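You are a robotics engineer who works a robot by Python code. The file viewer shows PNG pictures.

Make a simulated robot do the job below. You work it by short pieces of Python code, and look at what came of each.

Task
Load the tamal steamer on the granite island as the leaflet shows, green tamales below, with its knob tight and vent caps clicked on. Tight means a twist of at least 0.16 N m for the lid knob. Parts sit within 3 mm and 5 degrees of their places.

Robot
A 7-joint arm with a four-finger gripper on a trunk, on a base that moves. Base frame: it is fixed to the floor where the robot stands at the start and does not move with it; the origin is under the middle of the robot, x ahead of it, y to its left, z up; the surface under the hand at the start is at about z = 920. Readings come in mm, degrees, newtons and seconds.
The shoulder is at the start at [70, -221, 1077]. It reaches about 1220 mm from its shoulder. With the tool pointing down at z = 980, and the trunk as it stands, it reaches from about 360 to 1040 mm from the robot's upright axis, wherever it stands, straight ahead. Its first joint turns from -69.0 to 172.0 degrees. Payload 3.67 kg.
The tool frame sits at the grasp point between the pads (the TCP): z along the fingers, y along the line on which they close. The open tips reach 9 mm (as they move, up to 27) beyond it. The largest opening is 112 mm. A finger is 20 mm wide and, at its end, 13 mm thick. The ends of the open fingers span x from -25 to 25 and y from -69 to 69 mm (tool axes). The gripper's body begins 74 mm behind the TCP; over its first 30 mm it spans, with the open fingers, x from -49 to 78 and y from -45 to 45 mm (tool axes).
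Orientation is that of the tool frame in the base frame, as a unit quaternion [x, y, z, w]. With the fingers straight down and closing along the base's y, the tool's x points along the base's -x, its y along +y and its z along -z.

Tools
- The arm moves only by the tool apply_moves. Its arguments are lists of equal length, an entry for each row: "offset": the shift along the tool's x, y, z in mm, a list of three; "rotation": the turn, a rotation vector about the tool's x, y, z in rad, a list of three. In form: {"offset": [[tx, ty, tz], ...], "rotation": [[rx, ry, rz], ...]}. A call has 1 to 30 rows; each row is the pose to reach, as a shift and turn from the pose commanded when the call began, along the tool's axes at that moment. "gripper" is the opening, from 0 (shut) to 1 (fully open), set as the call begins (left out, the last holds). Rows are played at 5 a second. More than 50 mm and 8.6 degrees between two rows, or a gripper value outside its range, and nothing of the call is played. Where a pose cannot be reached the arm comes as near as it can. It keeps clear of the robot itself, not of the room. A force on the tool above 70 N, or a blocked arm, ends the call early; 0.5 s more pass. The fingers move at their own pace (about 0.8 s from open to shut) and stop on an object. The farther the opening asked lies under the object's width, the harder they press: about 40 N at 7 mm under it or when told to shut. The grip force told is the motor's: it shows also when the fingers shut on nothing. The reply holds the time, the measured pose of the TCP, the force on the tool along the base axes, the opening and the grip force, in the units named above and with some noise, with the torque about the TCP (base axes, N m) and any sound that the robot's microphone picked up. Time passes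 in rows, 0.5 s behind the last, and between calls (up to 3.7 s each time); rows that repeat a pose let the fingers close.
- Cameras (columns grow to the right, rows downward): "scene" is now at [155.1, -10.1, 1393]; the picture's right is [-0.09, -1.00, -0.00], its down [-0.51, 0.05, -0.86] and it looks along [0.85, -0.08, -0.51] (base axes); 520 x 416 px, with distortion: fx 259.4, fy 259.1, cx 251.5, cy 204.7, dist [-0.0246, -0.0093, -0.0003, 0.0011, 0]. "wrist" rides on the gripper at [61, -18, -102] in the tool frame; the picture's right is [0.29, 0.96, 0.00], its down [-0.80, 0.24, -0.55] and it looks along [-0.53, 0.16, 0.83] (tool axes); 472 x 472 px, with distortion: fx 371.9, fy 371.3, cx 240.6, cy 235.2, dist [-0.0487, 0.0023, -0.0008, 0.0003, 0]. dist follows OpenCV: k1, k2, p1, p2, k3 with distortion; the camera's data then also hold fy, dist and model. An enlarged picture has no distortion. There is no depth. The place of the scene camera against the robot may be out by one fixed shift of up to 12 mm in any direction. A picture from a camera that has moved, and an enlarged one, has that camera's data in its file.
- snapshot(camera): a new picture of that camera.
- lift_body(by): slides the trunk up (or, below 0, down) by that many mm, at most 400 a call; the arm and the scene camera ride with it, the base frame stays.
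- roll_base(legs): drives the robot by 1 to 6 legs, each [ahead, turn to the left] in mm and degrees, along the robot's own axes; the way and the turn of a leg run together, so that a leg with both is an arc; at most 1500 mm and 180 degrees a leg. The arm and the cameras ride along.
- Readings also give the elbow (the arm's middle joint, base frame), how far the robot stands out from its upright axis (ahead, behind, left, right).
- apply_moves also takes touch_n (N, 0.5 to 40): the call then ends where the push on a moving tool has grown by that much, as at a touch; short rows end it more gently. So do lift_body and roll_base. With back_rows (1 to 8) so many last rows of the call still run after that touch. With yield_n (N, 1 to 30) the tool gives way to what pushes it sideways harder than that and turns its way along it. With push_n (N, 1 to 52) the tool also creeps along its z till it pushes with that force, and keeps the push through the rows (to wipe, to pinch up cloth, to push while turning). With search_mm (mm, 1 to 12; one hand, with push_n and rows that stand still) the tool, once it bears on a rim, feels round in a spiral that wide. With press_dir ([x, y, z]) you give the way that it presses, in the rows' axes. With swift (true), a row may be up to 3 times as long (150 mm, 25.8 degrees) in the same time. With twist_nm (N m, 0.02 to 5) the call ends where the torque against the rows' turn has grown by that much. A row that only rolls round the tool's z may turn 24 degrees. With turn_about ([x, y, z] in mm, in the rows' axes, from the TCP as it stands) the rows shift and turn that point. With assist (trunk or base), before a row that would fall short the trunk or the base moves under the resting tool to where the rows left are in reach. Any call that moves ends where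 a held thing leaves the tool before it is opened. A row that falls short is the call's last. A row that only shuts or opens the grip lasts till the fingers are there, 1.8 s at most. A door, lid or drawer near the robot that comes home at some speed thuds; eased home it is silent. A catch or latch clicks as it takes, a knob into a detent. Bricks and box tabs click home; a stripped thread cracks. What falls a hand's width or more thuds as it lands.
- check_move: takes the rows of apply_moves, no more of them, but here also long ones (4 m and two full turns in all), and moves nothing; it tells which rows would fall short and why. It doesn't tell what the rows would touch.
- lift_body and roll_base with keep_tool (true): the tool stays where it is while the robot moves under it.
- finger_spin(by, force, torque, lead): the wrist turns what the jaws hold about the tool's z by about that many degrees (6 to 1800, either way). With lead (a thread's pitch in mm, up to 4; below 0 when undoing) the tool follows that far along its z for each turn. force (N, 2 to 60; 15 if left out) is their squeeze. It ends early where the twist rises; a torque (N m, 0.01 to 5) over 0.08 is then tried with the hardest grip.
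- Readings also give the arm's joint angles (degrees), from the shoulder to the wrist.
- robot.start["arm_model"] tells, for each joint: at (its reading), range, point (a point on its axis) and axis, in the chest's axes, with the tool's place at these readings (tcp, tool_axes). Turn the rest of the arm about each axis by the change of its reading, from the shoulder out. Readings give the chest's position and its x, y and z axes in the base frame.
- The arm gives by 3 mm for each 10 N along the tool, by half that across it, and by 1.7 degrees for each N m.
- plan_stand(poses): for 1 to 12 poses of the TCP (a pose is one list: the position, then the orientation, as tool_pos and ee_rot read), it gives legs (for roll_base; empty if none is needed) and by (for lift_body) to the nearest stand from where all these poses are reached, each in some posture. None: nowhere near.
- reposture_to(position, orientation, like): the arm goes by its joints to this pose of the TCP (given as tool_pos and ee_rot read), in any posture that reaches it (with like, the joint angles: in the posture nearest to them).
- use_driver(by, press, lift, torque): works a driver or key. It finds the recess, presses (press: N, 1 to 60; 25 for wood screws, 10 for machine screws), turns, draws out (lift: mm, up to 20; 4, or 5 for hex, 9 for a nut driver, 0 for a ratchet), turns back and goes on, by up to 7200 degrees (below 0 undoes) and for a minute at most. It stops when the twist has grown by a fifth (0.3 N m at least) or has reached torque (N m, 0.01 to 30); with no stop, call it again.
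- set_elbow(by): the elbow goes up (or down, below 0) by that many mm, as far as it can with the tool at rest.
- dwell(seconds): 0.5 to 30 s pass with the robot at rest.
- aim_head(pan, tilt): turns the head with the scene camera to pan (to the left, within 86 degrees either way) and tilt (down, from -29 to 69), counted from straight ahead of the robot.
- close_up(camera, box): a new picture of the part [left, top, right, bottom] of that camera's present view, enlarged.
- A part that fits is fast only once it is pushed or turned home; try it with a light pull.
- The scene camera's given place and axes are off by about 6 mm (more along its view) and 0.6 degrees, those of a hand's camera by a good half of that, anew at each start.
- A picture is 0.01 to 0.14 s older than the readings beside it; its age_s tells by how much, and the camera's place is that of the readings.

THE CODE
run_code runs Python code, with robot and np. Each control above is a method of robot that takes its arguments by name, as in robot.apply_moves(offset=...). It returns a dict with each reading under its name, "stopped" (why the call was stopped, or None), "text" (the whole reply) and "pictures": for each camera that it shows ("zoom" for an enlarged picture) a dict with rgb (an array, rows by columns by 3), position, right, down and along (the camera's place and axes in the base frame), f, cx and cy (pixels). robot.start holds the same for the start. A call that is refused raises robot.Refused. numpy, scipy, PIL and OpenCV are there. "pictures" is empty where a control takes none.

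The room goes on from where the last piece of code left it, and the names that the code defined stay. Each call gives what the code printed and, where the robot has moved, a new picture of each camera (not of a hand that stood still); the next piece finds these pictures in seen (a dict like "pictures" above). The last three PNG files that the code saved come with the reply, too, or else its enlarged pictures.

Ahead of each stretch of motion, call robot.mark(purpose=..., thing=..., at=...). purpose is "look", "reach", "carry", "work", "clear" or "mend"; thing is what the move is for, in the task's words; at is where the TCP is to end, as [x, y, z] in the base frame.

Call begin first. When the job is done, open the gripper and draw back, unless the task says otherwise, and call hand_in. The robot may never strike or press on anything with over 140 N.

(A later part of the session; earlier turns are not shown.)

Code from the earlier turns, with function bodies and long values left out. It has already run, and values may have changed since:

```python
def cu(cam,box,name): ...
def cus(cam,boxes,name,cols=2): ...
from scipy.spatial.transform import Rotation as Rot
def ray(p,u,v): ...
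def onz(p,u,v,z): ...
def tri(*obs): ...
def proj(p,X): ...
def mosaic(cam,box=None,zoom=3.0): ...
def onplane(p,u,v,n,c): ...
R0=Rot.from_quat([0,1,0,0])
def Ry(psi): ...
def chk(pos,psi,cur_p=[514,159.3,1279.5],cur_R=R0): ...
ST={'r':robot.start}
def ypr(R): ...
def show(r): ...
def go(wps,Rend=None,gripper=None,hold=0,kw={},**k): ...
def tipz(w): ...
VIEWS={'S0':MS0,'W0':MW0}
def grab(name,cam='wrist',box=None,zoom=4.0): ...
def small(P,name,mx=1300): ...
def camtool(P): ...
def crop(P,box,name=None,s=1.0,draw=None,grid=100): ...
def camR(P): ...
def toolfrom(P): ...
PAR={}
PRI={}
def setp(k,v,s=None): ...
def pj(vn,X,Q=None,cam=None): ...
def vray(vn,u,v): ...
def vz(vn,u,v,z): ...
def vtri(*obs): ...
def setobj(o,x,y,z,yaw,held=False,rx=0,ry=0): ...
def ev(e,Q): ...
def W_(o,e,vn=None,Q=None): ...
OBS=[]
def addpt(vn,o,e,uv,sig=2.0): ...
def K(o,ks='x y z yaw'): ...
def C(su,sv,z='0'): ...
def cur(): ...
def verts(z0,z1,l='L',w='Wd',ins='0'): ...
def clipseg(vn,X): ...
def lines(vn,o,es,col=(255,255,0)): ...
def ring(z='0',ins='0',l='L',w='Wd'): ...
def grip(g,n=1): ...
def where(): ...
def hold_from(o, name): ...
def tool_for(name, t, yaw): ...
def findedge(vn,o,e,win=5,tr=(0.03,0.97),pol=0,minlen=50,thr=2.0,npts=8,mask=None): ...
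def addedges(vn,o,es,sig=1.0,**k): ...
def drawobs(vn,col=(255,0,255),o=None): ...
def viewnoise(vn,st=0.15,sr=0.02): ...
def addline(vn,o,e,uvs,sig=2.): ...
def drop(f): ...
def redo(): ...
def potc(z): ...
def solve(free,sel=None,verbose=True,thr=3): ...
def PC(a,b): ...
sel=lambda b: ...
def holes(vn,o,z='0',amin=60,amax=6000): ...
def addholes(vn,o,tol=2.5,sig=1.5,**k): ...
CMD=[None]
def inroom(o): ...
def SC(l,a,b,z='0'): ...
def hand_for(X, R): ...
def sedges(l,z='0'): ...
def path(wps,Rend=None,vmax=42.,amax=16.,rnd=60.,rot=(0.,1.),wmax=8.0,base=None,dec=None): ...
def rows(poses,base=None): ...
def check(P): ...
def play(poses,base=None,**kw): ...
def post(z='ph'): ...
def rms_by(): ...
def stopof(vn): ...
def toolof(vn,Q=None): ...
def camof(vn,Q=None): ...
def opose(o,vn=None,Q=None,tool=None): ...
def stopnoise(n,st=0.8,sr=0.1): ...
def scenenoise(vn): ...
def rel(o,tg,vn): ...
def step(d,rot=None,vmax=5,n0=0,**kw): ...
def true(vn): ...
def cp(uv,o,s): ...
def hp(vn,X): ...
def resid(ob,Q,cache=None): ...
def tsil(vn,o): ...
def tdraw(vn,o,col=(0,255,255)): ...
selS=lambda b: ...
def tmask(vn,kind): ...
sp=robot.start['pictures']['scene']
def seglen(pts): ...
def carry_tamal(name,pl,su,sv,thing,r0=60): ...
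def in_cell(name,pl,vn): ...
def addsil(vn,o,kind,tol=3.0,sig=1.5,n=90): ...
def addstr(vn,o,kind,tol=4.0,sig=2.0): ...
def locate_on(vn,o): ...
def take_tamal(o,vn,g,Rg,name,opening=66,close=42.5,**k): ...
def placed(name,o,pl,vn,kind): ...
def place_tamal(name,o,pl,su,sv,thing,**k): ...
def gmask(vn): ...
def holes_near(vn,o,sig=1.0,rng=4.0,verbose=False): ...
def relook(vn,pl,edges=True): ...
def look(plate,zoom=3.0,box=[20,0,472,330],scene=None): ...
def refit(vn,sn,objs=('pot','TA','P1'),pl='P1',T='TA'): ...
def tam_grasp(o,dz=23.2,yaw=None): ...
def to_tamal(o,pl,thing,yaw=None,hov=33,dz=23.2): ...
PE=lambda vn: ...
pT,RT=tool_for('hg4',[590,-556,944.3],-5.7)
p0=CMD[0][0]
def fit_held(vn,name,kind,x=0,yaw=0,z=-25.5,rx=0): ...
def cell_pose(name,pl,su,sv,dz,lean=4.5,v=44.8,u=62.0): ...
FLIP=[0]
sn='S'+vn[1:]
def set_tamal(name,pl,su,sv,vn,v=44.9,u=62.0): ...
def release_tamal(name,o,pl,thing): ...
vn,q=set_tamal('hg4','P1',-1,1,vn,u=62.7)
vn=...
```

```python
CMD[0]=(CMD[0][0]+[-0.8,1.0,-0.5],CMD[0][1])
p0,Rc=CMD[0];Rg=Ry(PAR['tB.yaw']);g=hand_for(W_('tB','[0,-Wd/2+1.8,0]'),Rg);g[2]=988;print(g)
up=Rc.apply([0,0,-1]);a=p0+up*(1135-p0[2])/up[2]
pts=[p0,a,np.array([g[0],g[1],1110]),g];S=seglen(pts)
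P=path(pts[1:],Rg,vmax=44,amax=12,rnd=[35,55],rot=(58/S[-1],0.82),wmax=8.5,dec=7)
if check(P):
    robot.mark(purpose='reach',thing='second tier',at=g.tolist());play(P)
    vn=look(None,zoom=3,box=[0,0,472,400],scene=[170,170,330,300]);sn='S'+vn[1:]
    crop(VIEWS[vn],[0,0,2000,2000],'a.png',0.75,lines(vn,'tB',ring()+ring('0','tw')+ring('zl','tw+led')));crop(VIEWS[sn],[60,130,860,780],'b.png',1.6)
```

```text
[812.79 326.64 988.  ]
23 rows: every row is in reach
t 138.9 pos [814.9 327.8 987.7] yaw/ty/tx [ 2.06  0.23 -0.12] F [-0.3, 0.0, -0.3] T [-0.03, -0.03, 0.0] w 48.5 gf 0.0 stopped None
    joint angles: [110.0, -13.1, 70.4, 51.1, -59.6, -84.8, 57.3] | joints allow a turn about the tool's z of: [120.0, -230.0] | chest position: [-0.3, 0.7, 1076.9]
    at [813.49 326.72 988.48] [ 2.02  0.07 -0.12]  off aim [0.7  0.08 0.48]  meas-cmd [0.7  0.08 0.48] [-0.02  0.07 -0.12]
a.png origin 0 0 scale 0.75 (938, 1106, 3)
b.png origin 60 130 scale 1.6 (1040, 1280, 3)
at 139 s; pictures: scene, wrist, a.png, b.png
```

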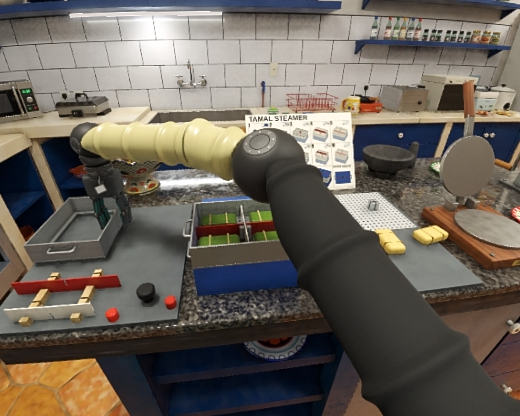

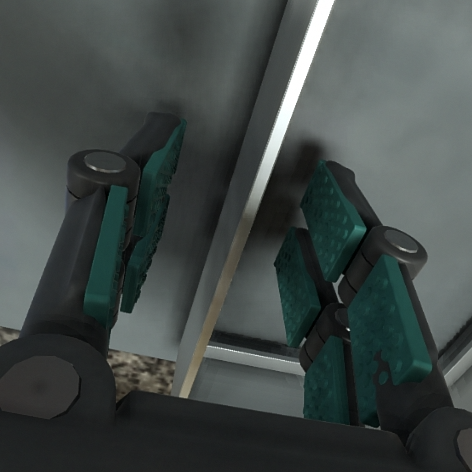

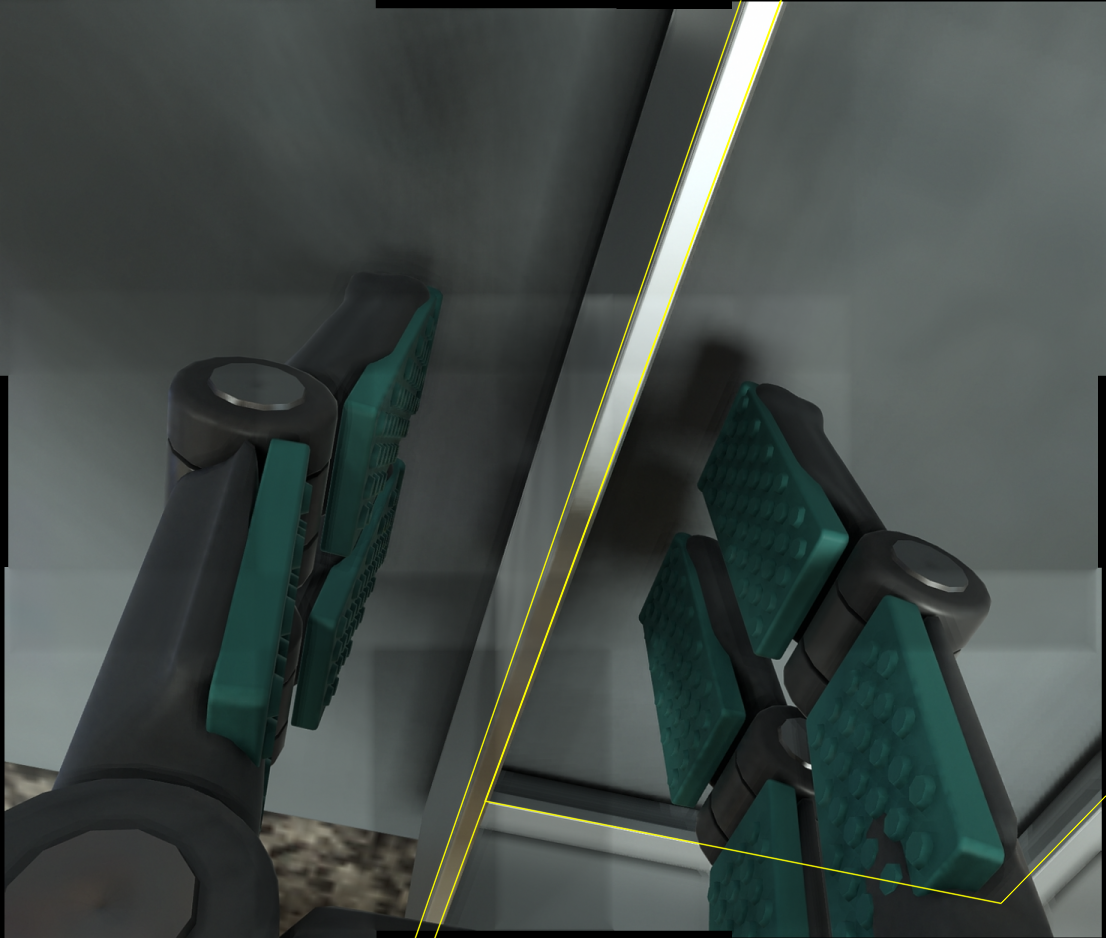

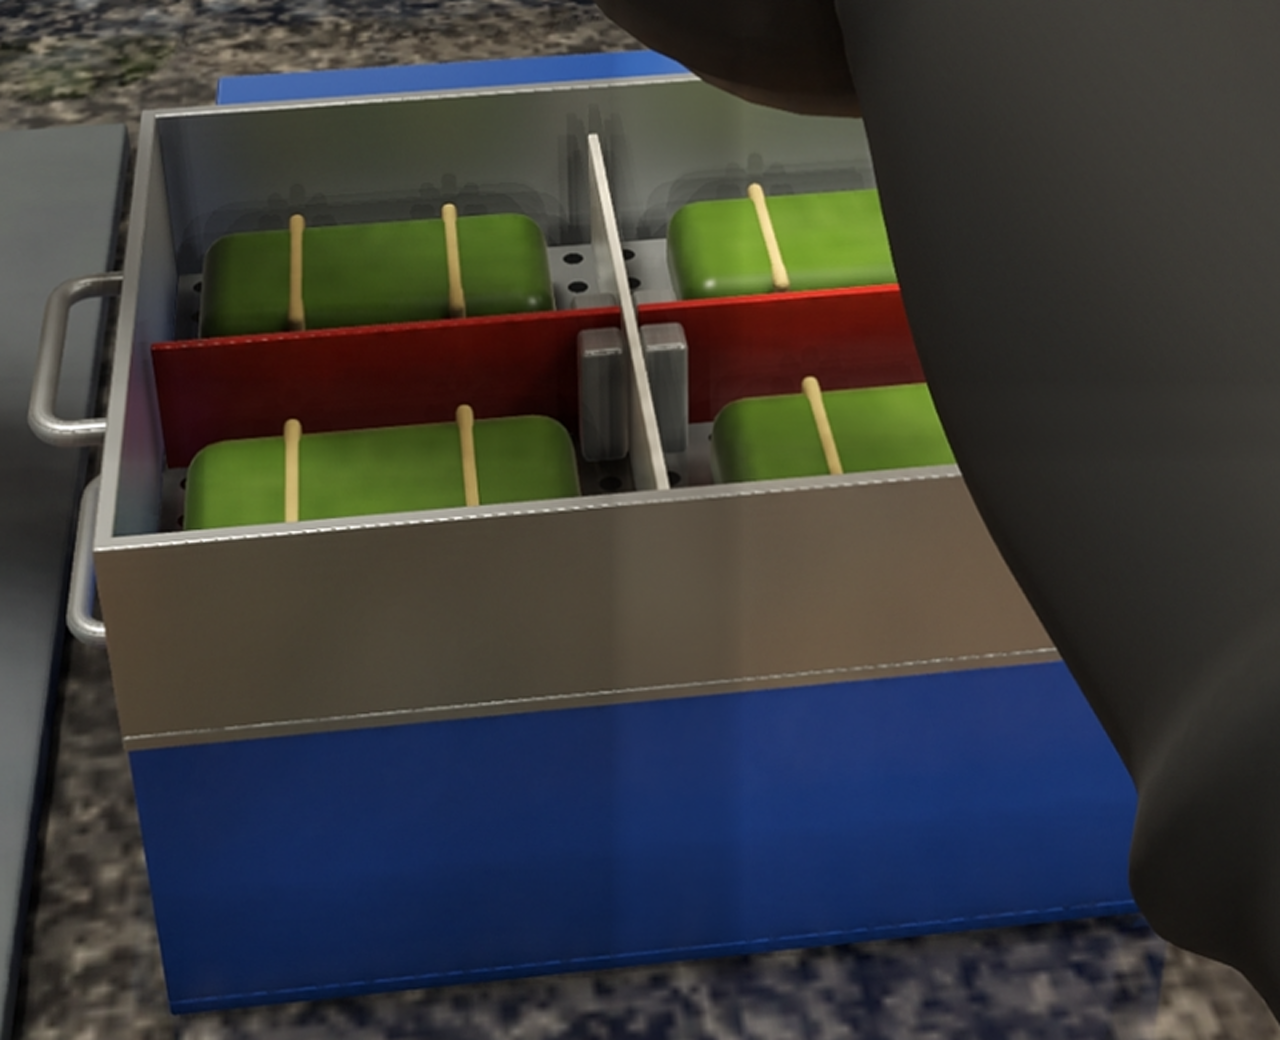

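```python
print(ST['r']['elbow'])
ks=[f'{sn}.d{i}' for i in range(6)]
addedges(sn,'pot',[ring('-Hp')[3]],win=4,minlen=80,tr=(0.15,0.97));addedges(sn,'pot',verts('0','-Hp')[:1],win=4,minlen=80)
addedges(sn,'TA',ring()[:1]+ring('0','tw')[:1]+verts('0','-Ht')[:1],win=4,minlen=80);addedges(sn,'TA',[ring()[3],ring('0','tw')[3]],win=4,minlen=80,tr=(0.3,0.97))
solve(ks,lambda b:b['vn']==sn,verbose=False);print(np.array([PAR[k] for k in ks]))
for o,(u,v) in dict(G1=(61,-45.5),G2=(-61.7,-44.1),G3=(62.1,44),G4=(-61.3,44.9)).items():
    c=W_('P1',np.array([u,v,13.1]));setobj(o+'s',*c,PAR['P1.yaw']-180)
    addstr(sn,o+'s','g',3,1);addsil(sn,o+'s','g',1.5,1.5)
    for b in OBS:
        if b['o']==o+'s' and b['kind']=='S':
            cc=pj(sn,c)[0];b['uv']=b['uv'][(b['uv'][:,1]<cc[1]-12)&(b['uv'][:,0]<600)]
    PRI[o+'s.yaw']=(PAR['P1.yaw']-180,0.4)
    solve(K(o+'s','x y yaw'),lambda b:b['o']==o+'s',verbose=False);in_cell(o+'s','P1',sn);in_cell(o+'s','pot',sn)
crop(VIEWS[sn],[100,170,700,480],'a.png',2.2,drawobs(sn)+sum([tdraw(sn,o+'s') for o in('G1','G2','G3','G4')],[]))
```

```text
[545.3, -69.9, 1238.1]
[-0.1   0.34 -0.15 -0.05 -0.01  0.02]
G1s on plate (u,v,z) [ 60.72 -45.53  13.1 ] [179.95   0.    -0.  ]
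G1s on plate (u,v,z) [ 62.69 -44.45  19.91] [-179.69    0.     -0.  ]
G2s on plate (u,v,z) [-61.63 -44.25  13.1 ] [179.95   0.    -0.  ]
G2s on plate (u,v,z) [-59.67 -43.93  19.91] [-179.69    0.     -0.  ]
G3s on plate (u,v,z) [61.28 43.45 13.1 ] [-179.86    0.     -0.  ]
G3s on plate (u,v,z) [62.69 44.53 19.91] [-179.5    0.    -0. ]
G4s on plate (u,v,z) [-61.28  43.68  13.1 ] [179.87   0.    -0.  ]
G4s on plate (u,v,z) [-59.87  44.    19.91] [-179.77    0.     -0.  ]
a.png origin 100 170 scale 2.2 (682, 1320, 3)
at 139 s; pictures: a.png
```

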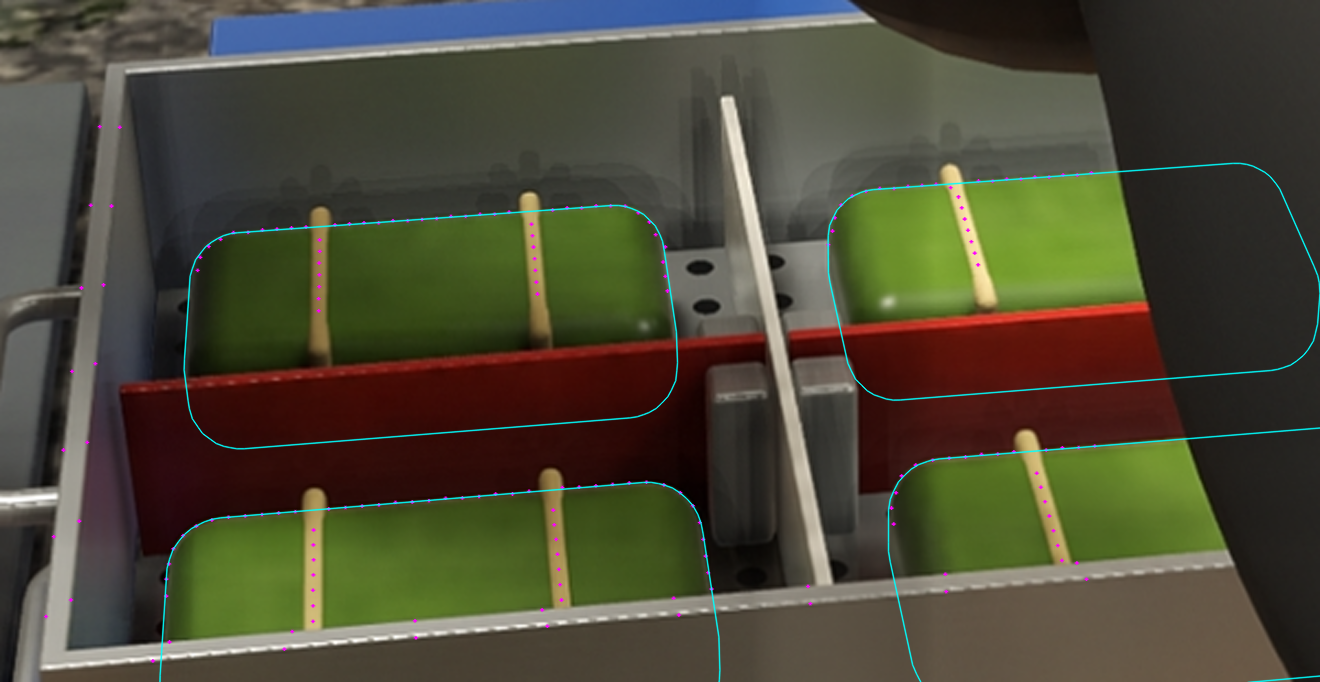

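```python
setobj('R1s',PAR['P1.x'],PAR['P1.y'],PAR['P1.z']+35.8,PAR['P1.yaw']+1);setobj('W1s',PAR['P1.x']+0.5,PAR['P1.y'],PAR['P1.z']+35.8,PAR['P1.yaw']+90)
addpt(sn,'R1s','[RL/2,0,0]',cp((121,388),(100,170),2.2),1);addline(sn,'R1s','[[-RL/2,0,0],[RL/2,0,0]]',[cp(u,(100,170),2.2) for u in[(400,366),(700,343),(900,327),(1140,307)]],1)
addpt(sn,'W1s','[-SL/2,0,0]',cp((727,97),(100,170),2.2),1);addline(sn,'W1s','[[-SL/2,0,0],[SL/2,0,0]]',[cp(u,(100,170),2.2) for u in[(776,338),(823,582)]],1)
for o in('R1s','W1s'):solve(K(o,'x y yaw'),lambda b:b['o']==o,verbose=False);in_cell(o,'P1',sn);in_cell(o,'pot',sn)
```

```text
R1s on plate (u,v,z) [-0.39  0.09 35.8 ] [ 0.11  0.   -0.  ]
R1s on plate (u,v,z) [ 1.29  0.78 42.61] [ 0.47  0.   -0.  ]
W1s on plate (u,v,z) [ 0.03  0.52 35.8 ] [90.16  0.   -0.  ]
W1s on plate (u,v,z) [ 1.71  1.22 42.61] [90.52  0.   -0.  ]
at 139 s; pictures: none, as the robot has not moved
```

```python
b1=vz('S0',675,112,920);b2=vz('S0',873,88,920);bc=(b1+b2)/2;print('bowl foot',b1,b2,bc)
for uv in[(80,150),(179,148)]:
    o_,d_=ray(sp,*uv);print(o_+d_*(bc[0]-o_[0])/d_[0])
r=grip(0.0)
setobj('hB',-1.0,PAR['hA.y'],7.5,0,True,-1.35,-0.3)
pT,RT=tool_for('hB',[PAR['TA.x'],PAR['TA.y']-0.5,PAR['TA.z']+55.5+30],PAR['pot.yaw']-180+0.1);p0=CMD[0][0];print(pT,ypr(RT))
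pts=[p0,np.array([p0[0],p0[1],1165]),np.array([pT[0],pT[1],1165]),pT];S=seglen(pts)
P=path(pts[1:],RT,vmax=36,amax=8,rnd=[70,20],rot=(0.27,0.95),wmax=7.5,dec=6)
th=np.array([PAR['hB.'+k] for k in 'xyz']);cs=np.array([[a*120,b*90,-67] for a in(-1,1) for b in(-1,1)]+[[145,0,-20],[-145,0,-20]])+th
for p,R in P[::2]:
    X=(R*R0.inv()).apply(cs)+p;print(p.round(0),'to bowl axis',np.hypot(*(X[:,:2]-bc[:2]).T).min().round(0),'low',X[:,2].min().round(0),'min y',X[:,1].min().round(0))
check(P)
```

```text
bowl foot [1129.18  430.16  920.  ] [1158.48  282.18  920.  ] [1143.83  356.17  920.  ]
[1143.83  546.08 1076.14]
[1143.83  176.82 1069.64]
t 139.6 pos [815.4 327.7 987.4] yaw/ty/tx [ 2.06  0.23 -0.12] F [-0.1, 0.6, 1.1] T [-0.01, 0.12, 0.05] w 4.1 gf 37.3 stopped None
    mean force: [0.11, -0.17, -0.06] | joint angles: [110.0, -13.2, 70.3, 51.0, -59.5, -84.8, 57.3] | joints allow a turn about the tool's z of: [120.0, -230.0] | chest position: [-0.2, 0.5, 1076.9]
[ 572.46  -41.45 1134.33] [-87.92  -1.34   0.35]
[813. 327. 991.] to bowl axis 201.0 low 932.0 min y 322.0
[ 813.  327. 1016.] to bowl axis 201.0 low 957.0 min y 322.0
[ 813.  327. 1066.] to bowl axis 201.0 low 1007.0 min y 322.0
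[ 811.  324. 1122.] to bowl axis 202.0 low 1063.0 min y 319.0
[ 791.  293. 1161.] to bowl axis 208.0 low 1101.0 min y 289.0
[ 760.  246. 1165.] to bowl axis 230.0 low 1105.0 min y 221.0
[ 729.  199. 1165.] to bowl axis 235.0 low 1105.0 min y 148.0
[ 698.  151. 1165.] to bowl axis 277.0 low 1105.0 min y 76.0
[ 668.  104. 1165.] to bowl axis 355.0 low 1105.0 min y 9.0
[ 637.   57. 1165.] to bowl axis 404.0 low 1105.0 min y -52.0
[ 606.   10. 1165.] to bowl axis 429.0 low 1105.0 min y -115.0
[ 580.  -29. 1165.] to bowl axis 465.0 low 1104.0 min y -168.0
[ 572.  -41. 1144.] to bowl axis 478.0 low 1084.0 min y -182.0
[ 572.  -41. 1134.] to bowl axis 478.0 low 1074.0 min y -182.0
27 rows: every row is in reach
at 140 s; pictures: scene, wrist
```

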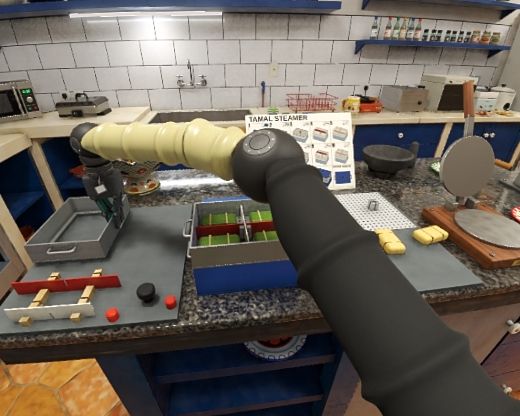

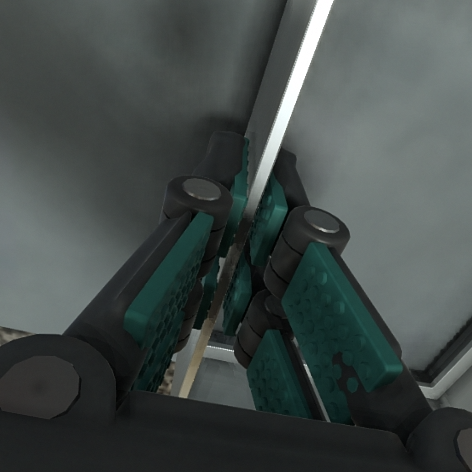

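```python
pts=[p0,p0+[0,0,18],np.array([p0[0]-65,p0[1]-10,1165]),np.array([pT[0],pT[1],1165]),pT]
P=path(pts[1:],RT,vmax=36,amax=8,rnd=[10,70,20],rot=(0.27,0.95),wmax=7.5,dec=6)
print([int(np.hypot(*(((R*R0.inv()).apply(cs)+p)[:,:2]-bc[:2]).T).min()) for p,R in P])
if check(P):
    robot.mark(purpose='carry',thing='second tier',at=(pT-[0,0,30]).tolist());play(P)
    vn=look(None,zoom=4,box=[0,0,472,472],scene=[165,140,335,300]);sn='S'+vn[1:]
    D=lambda v:lines(v,'TA',ring()+ring('0','tw'))+lines(v,'hB',ring()+ring('0','tw')+ring('zl','tw+led')+ring('-Ht'),(0,255,0))
    crop(VIEWS[vn],[0,0,2000,2000],'a.png',0.62,D(vn));crop(VIEWS[sn],[0,0,2000,2000],'b.png',1.2,D(sn))
```

```text
[201, 201, 204, 211, 220, 230, 240, 250, 254, 260, 270, 268, 268, 278, 299, 330, 368, 411, 417, 423, 435, 451, 467, 476, 478, 478, 478]
27 rows: every row is in reach
t 142.2 pos [ 738.1  290.9 1155.2] yaw/ty/tx [-4.36 -0.11 -0.23] F [0.2, 2.0, -0.6] T [-0.08, 0.01, 0.01] w 0.0 gf 32.6 stopped stopped in row 11: the held thing left the tool; the commanded pose is now the measured one
    joint angles: [123.1, -5.9, 75.8, 62.8, -53.2, -90.9, 69.1] | joints allow a turn about the tool's z of: [110.0, -240.0] | chest position: [1.7, 2.1, 1077.0] | heard: thud | stopped in row 11: the held thing left the tool; the commanded pose is now the measured one
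    at [ 738.53  292.42 1154.74] [-4.2  -0.09 -0.26]  off aim [166.07 333.86  20.41]  meas-cmd [20.92 37.44  0.  ] [ 7.92  0.06 -0.45]
a.png origin 0 0 scale 0.62 (1224, 1223, 3)
b.png origin 0 0 scale 1.2 (1165, 1232, 3)
at 142 s; pictures: scene, wrist, a.png, b.png
```

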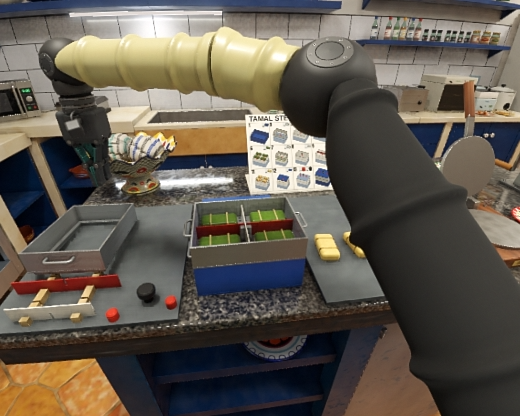

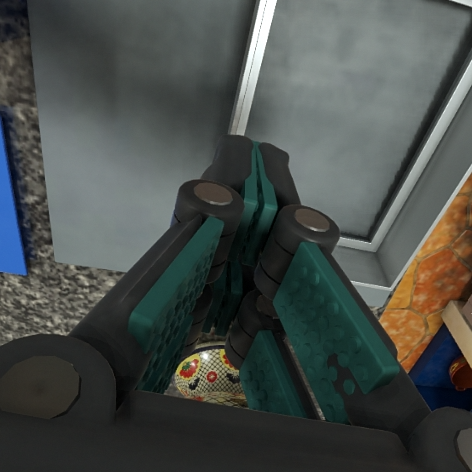

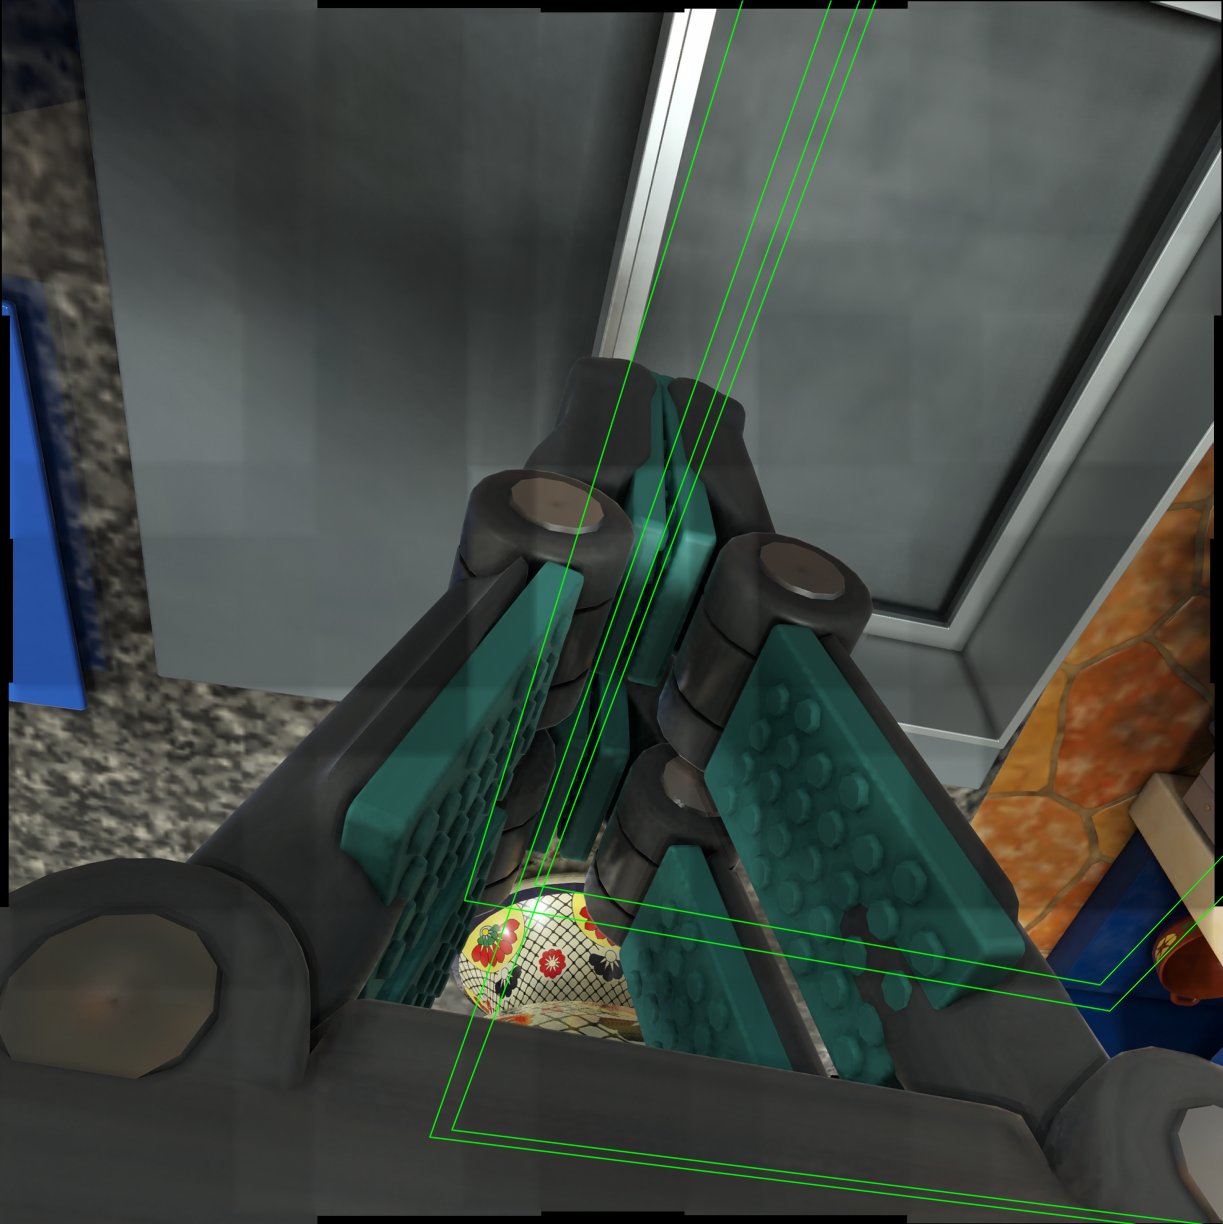

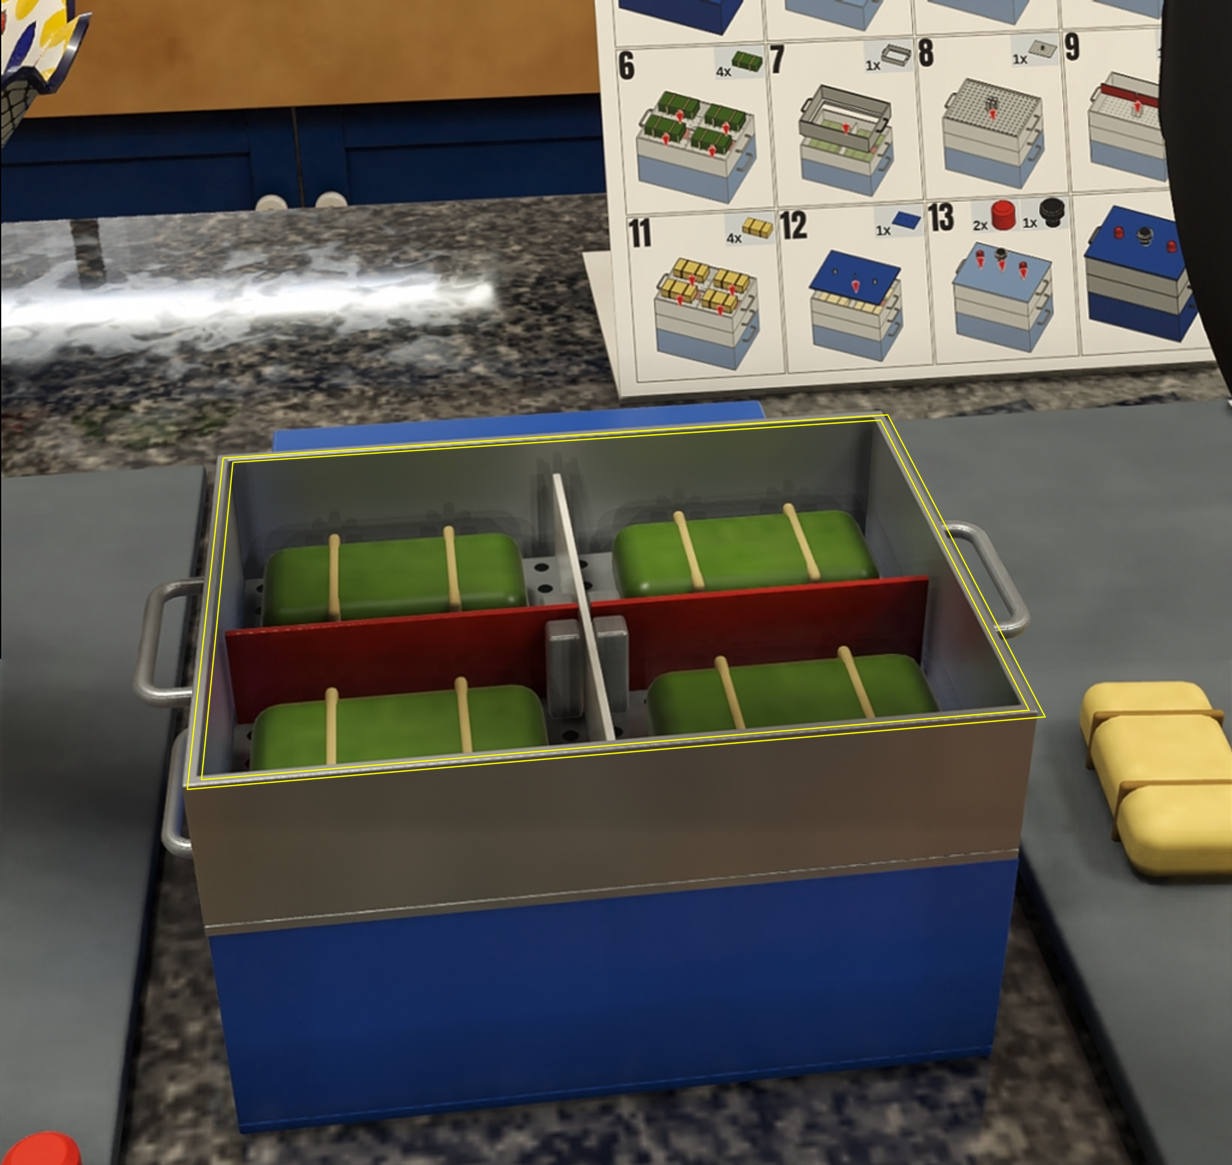

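```python
CMD[0]=(np.array(ST['r']['tool_pos']),Rot.from_quat(ST['r']['ee_rot']));print(ST['r']['text'])
SX=grab('S42x','scene',[0,185,190,345],6.0);small(SX,'a.png',1400)
crop(VIEWS[vn],[900,0,1974,1400],'b.png',0.9)
```

```text
time_s: 142.2
tool_pos: [738.1, 290.9, 1155.2]
ee_rot: [0.038, 0.999, -0.002, 0.001]
force: [0.2, 2.0, -0.6]
torque: [-0.08, 0.01, 0.01]
width: 0.0
grasp_force: 32.6
joint angles: [123.1, -5.9, 75.8, 62.8, -53.2, -90.9, 69.1]
elbow: [504.7, -132.5, 1351.8]
joints allow a turn about the tool's z of: [110.0, -240.0]
trunk travel left (down, up): [-525.0, 315.0]
robot x, y, heading: [-0.3, -2.0, -0.1]
stands out: [793.0, 280.0, 344.0, 300.0]
chest position: [1.7, 2.1, 1077.0]
chest axes: [[1.0, 0.0002, -0.0015], [-0.0002, 1.0, -0.0028], [0.0015, 0.0028, 1.0]]
head pan, tilt: [-5.4, 30.9]
heard: thud
stopped in row 11: the held thing left the tool; the commanded pose is now the measured one
a.png scale 1
b.png origin 900 0 scale 0.9 (1260, 966, 3)
at 142 s; pictures: a.png, b.png
```

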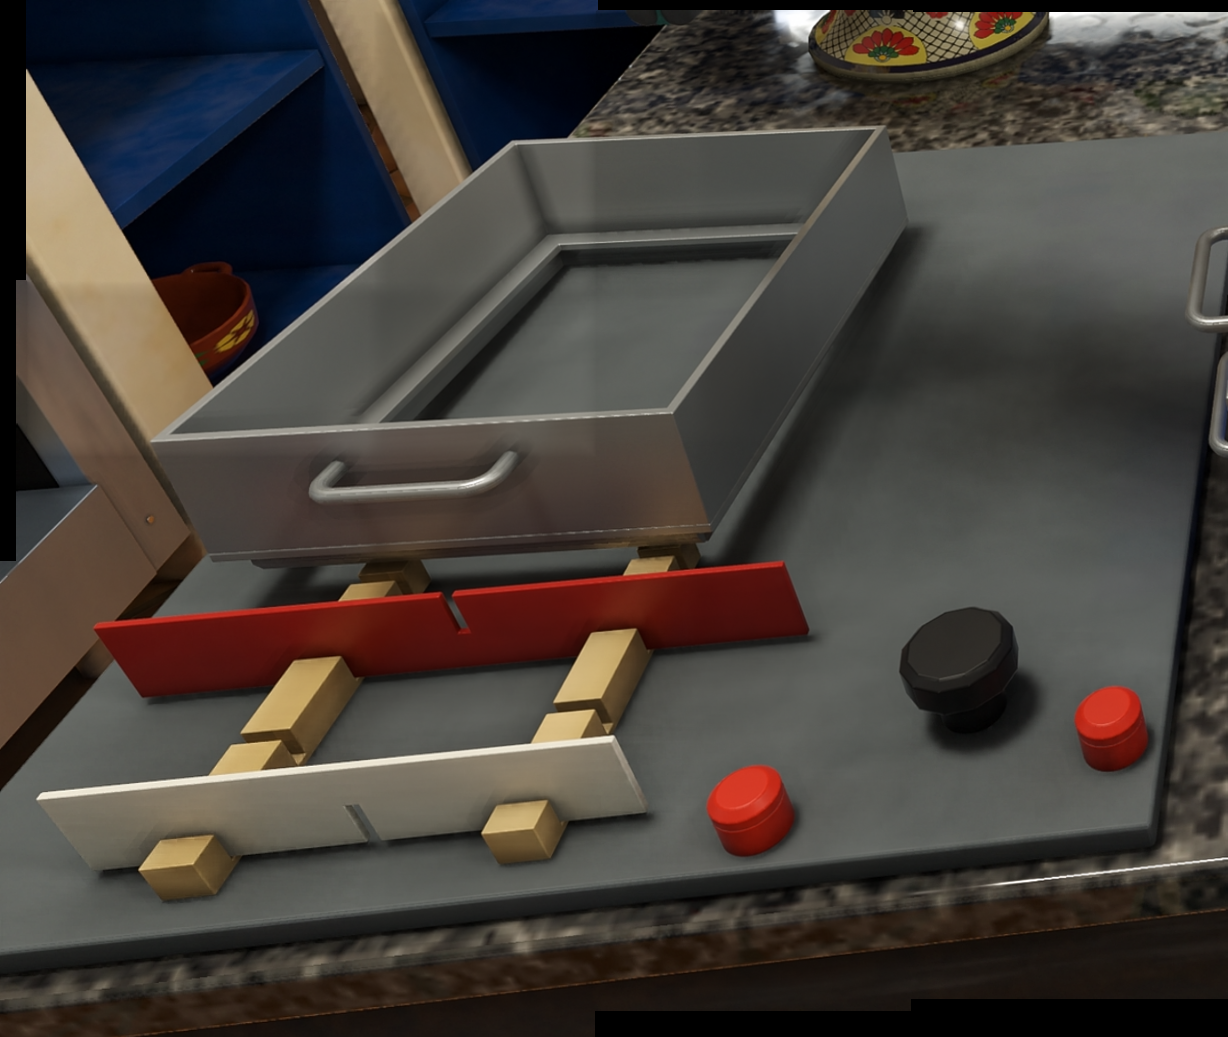

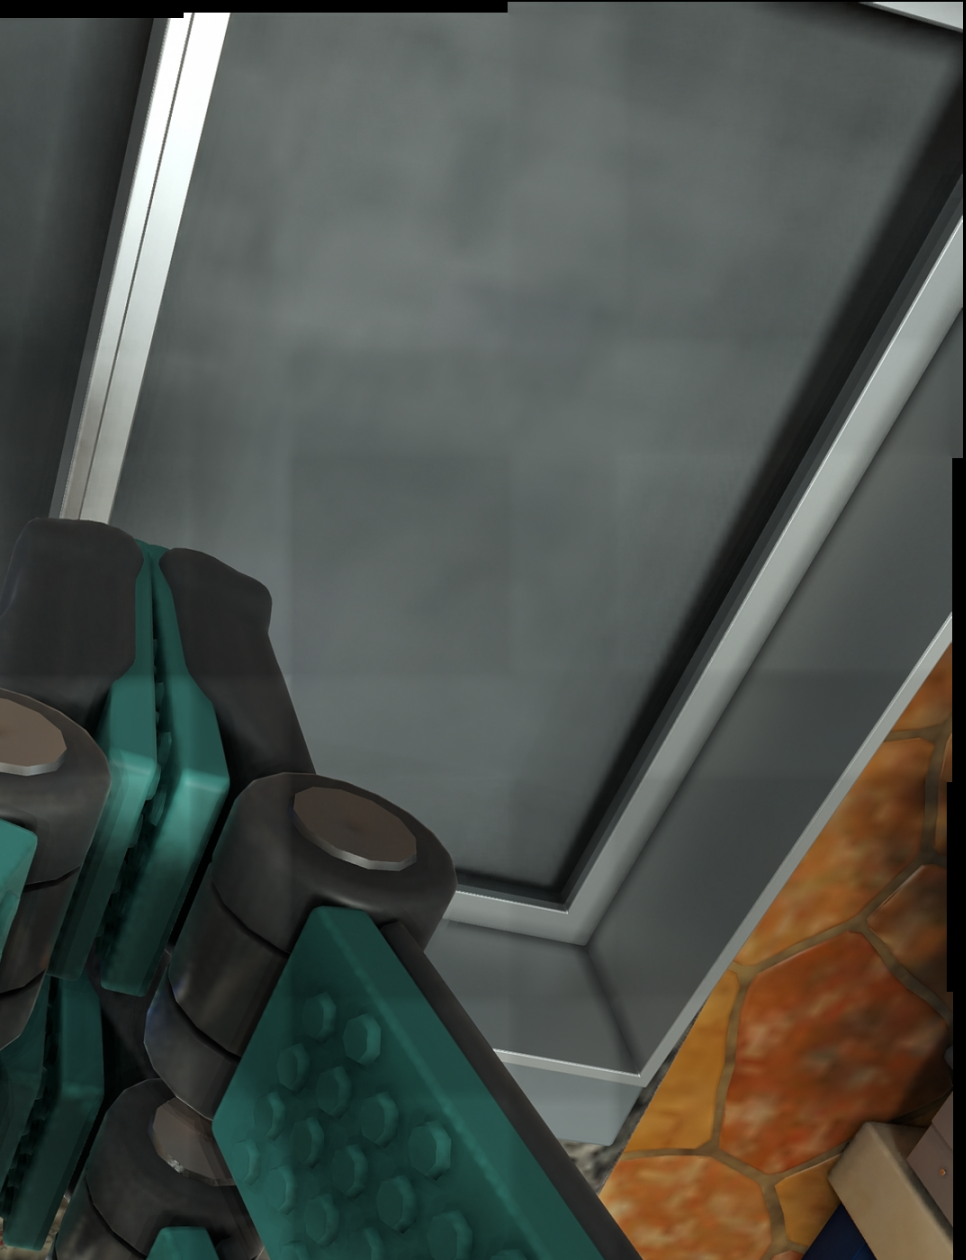

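```python
sn='S42x';ks=stopnoise('42x');scenenoise(sn);print(vn)
for i in range(6):PRI[f'{sn}.d{i}']=(0,1.5 if i<3 else 0.15)
setobj('tB2',760,385,1003,-3,False,0,3)
for uv,e in [((152,440),C(-1,1)),((673,412),C(-1,-1)),((885,127),C(1,-1)),((513,141),C(1,1)),((213,561),C(-1,1,'-Ht')),((713,533),C(-1,-1,'-Ht')),((909,222),C(1,-1,'-Ht')),((557,247),'[L/2-tw-led,Wd/2-tw-led,zl]')]:addpt(sn,'tB2',e,uv,1.5)
addpt(vn,'tB2',C(1,1),cp((643,1085),(900,0),0.9),2);addpt(vn,'tB2','[L/2-tw-led,Wd/2-tw-led,zl]',cp((567,911),(900,0),0.9),2)
for o,e,uv in [('r1',SC('RL',-1,1),(784,566)),('r1',SC('RL',1,1),(95,628)),('w1',SC('SL',-1,1),(614,742)),('w1',SC('SL',1,1),(38,800))]:addpt(sn,o,e,uv,1.5)
F=K('tB2','x y z yaw rx ry')+[f'{sn}.d{i}' for i in range(6)]+[f'{stopof(vn)}.d{i}' for i in range(6)];sel=lambda b:b['vn'] in(vn,sn)
solve(F,sel)
addedges(sn,'tB2',ring()+ring('0','tw'),win=3,minlen=100);addedges(vn,'tB2',[ring()[1],ring()[3]]+ring('zl','tw+led')[1::2],win=6,minlen=200)
solve(F,sel)
crop(VIEWS[vn],[0,0,2000,2000],'a.png',0.62,lines(vn,'tB2',ring()+ring('0','tw')+ring('zl','tw+led'))+drawobs(vn))
print(W_('tB2',np.array([[a*120,b*90,-67] for a in(-1,1) for b in(-1,1)])));where()
```

```text
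W42
tB2.x=754.75±1.07  tB2.y=381.57±0.95  tB2.z=1003.30±1.08  tB2.yaw=-0.28±0.12  tB2.rx=0.04±0.19  tB2.ry=4.48±0.16
n 14 rms 1.22
tB2.x=754.51±0.57  tB2.y=382.09±0.51  tB2.z=1003.87±0.56  tB2.yaw=-0.18±0.09  tB2.rx=0.00±0.10  tB2.ry=4.33±0.10
n 25 rms 1.48
   big S42x tB2 p [-1*L/2,1*Wd/2,0] [-3.2   1.49]
   big S42x tB2 p [1*L/2,1*Wd/2,0] [-3.05  1.42]
a.png origin 0 0 scale 0.62 (1224, 1223, 3)
[[629.5  292.48 946.14]
 [630.08 472.48 946.11]
 [868.81 291.71 928.01]
 [869.39 471.71 927.98]]
settled [ 738.53  292.42 1154.74] [-4.2  -0.09 -0.26]
at 142 s; pictures: a.png
```

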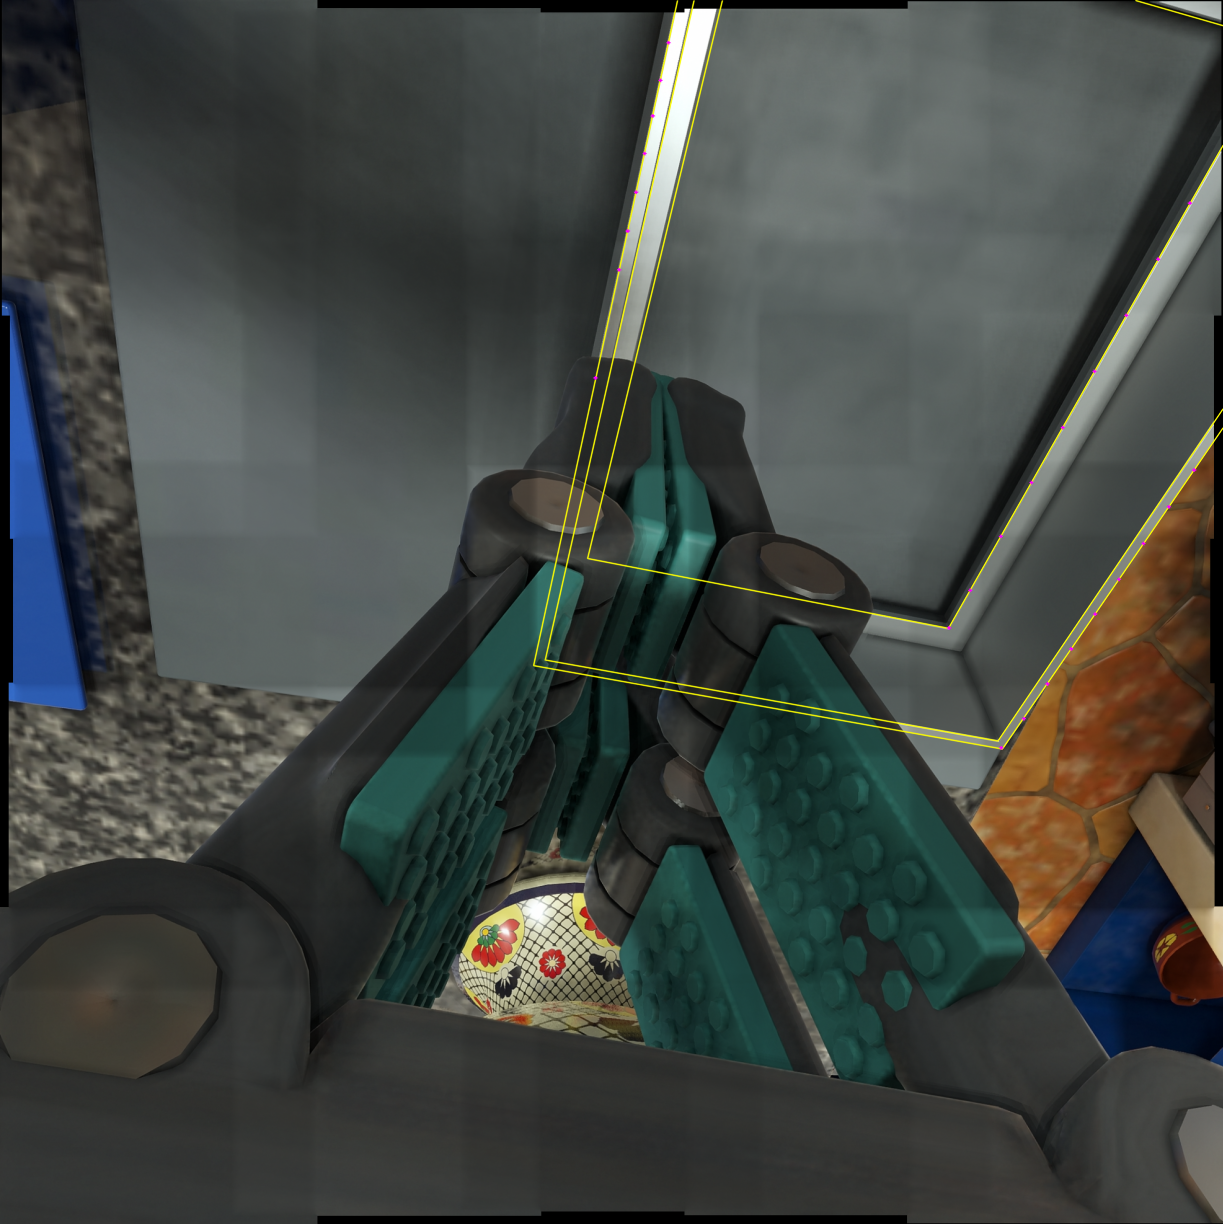

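```python
t,R=opose('tB2');Rg=Rot.from_matrix(R)*R0;g=hand_for(t+R@[0,-88.2,-13],Rg);print(g,ypr(Rg))
P=path([g+Rg.apply([0,0,-70]),g],Rg,vmax=30,amax=10,rnd=30,rot=(0,0.6),dec=6)
if check(P):
    robot.mark(purpose='mend',thing='second tier, fallen back on the tray',at=g.tolist());play(P,gripper=36/112)
    vn=look(None,zoom=3,box=[0,0,472,440])
    ks=[f'{stopof(vn)}.d{i}' for i in range(6)]
    for k in ks[:3]:PRI[k]=(0,1.5)
    crop(VIEWS[vn],[0,0,2000,2000],'a.png',0.75,lines(vn,'tB2',ring()+ring('0','tw')+ring('zl','tw+led')))
```

```text
[752.76 293.02 990.96] [-0.18  4.33  0.  ]
10 rows: every row is in reach
t 144.8 pos [752.1 290.6 993.6] yaw/ty/tx [-0.11  4.24  0.  ] F [0.0, 0.9, 0.3] T [0.01, 0.02, 0.01] w 36.2 gf 0.1 stopped None
    joint angles: [113.0, -5.9, 71.6, 66.4, -56.6, -83.2, 65.8] | joints allow a turn about the tool's z of: [120.0, -240.0] | chest position: [-0.0, -0.6, 1076.2]
    at [752.49 291.69 992.33] [-0.05  4.21  0.07]  off aim [-0.27 -1.33  1.37]  meas-cmd [-0.27 -1.33  1.37] [ 0.13 -0.13  0.07]
a.png origin 0 0 scale 0.75 (1034, 1106, 3)
at 145 s; pictures: scene, wrist, a.png
```

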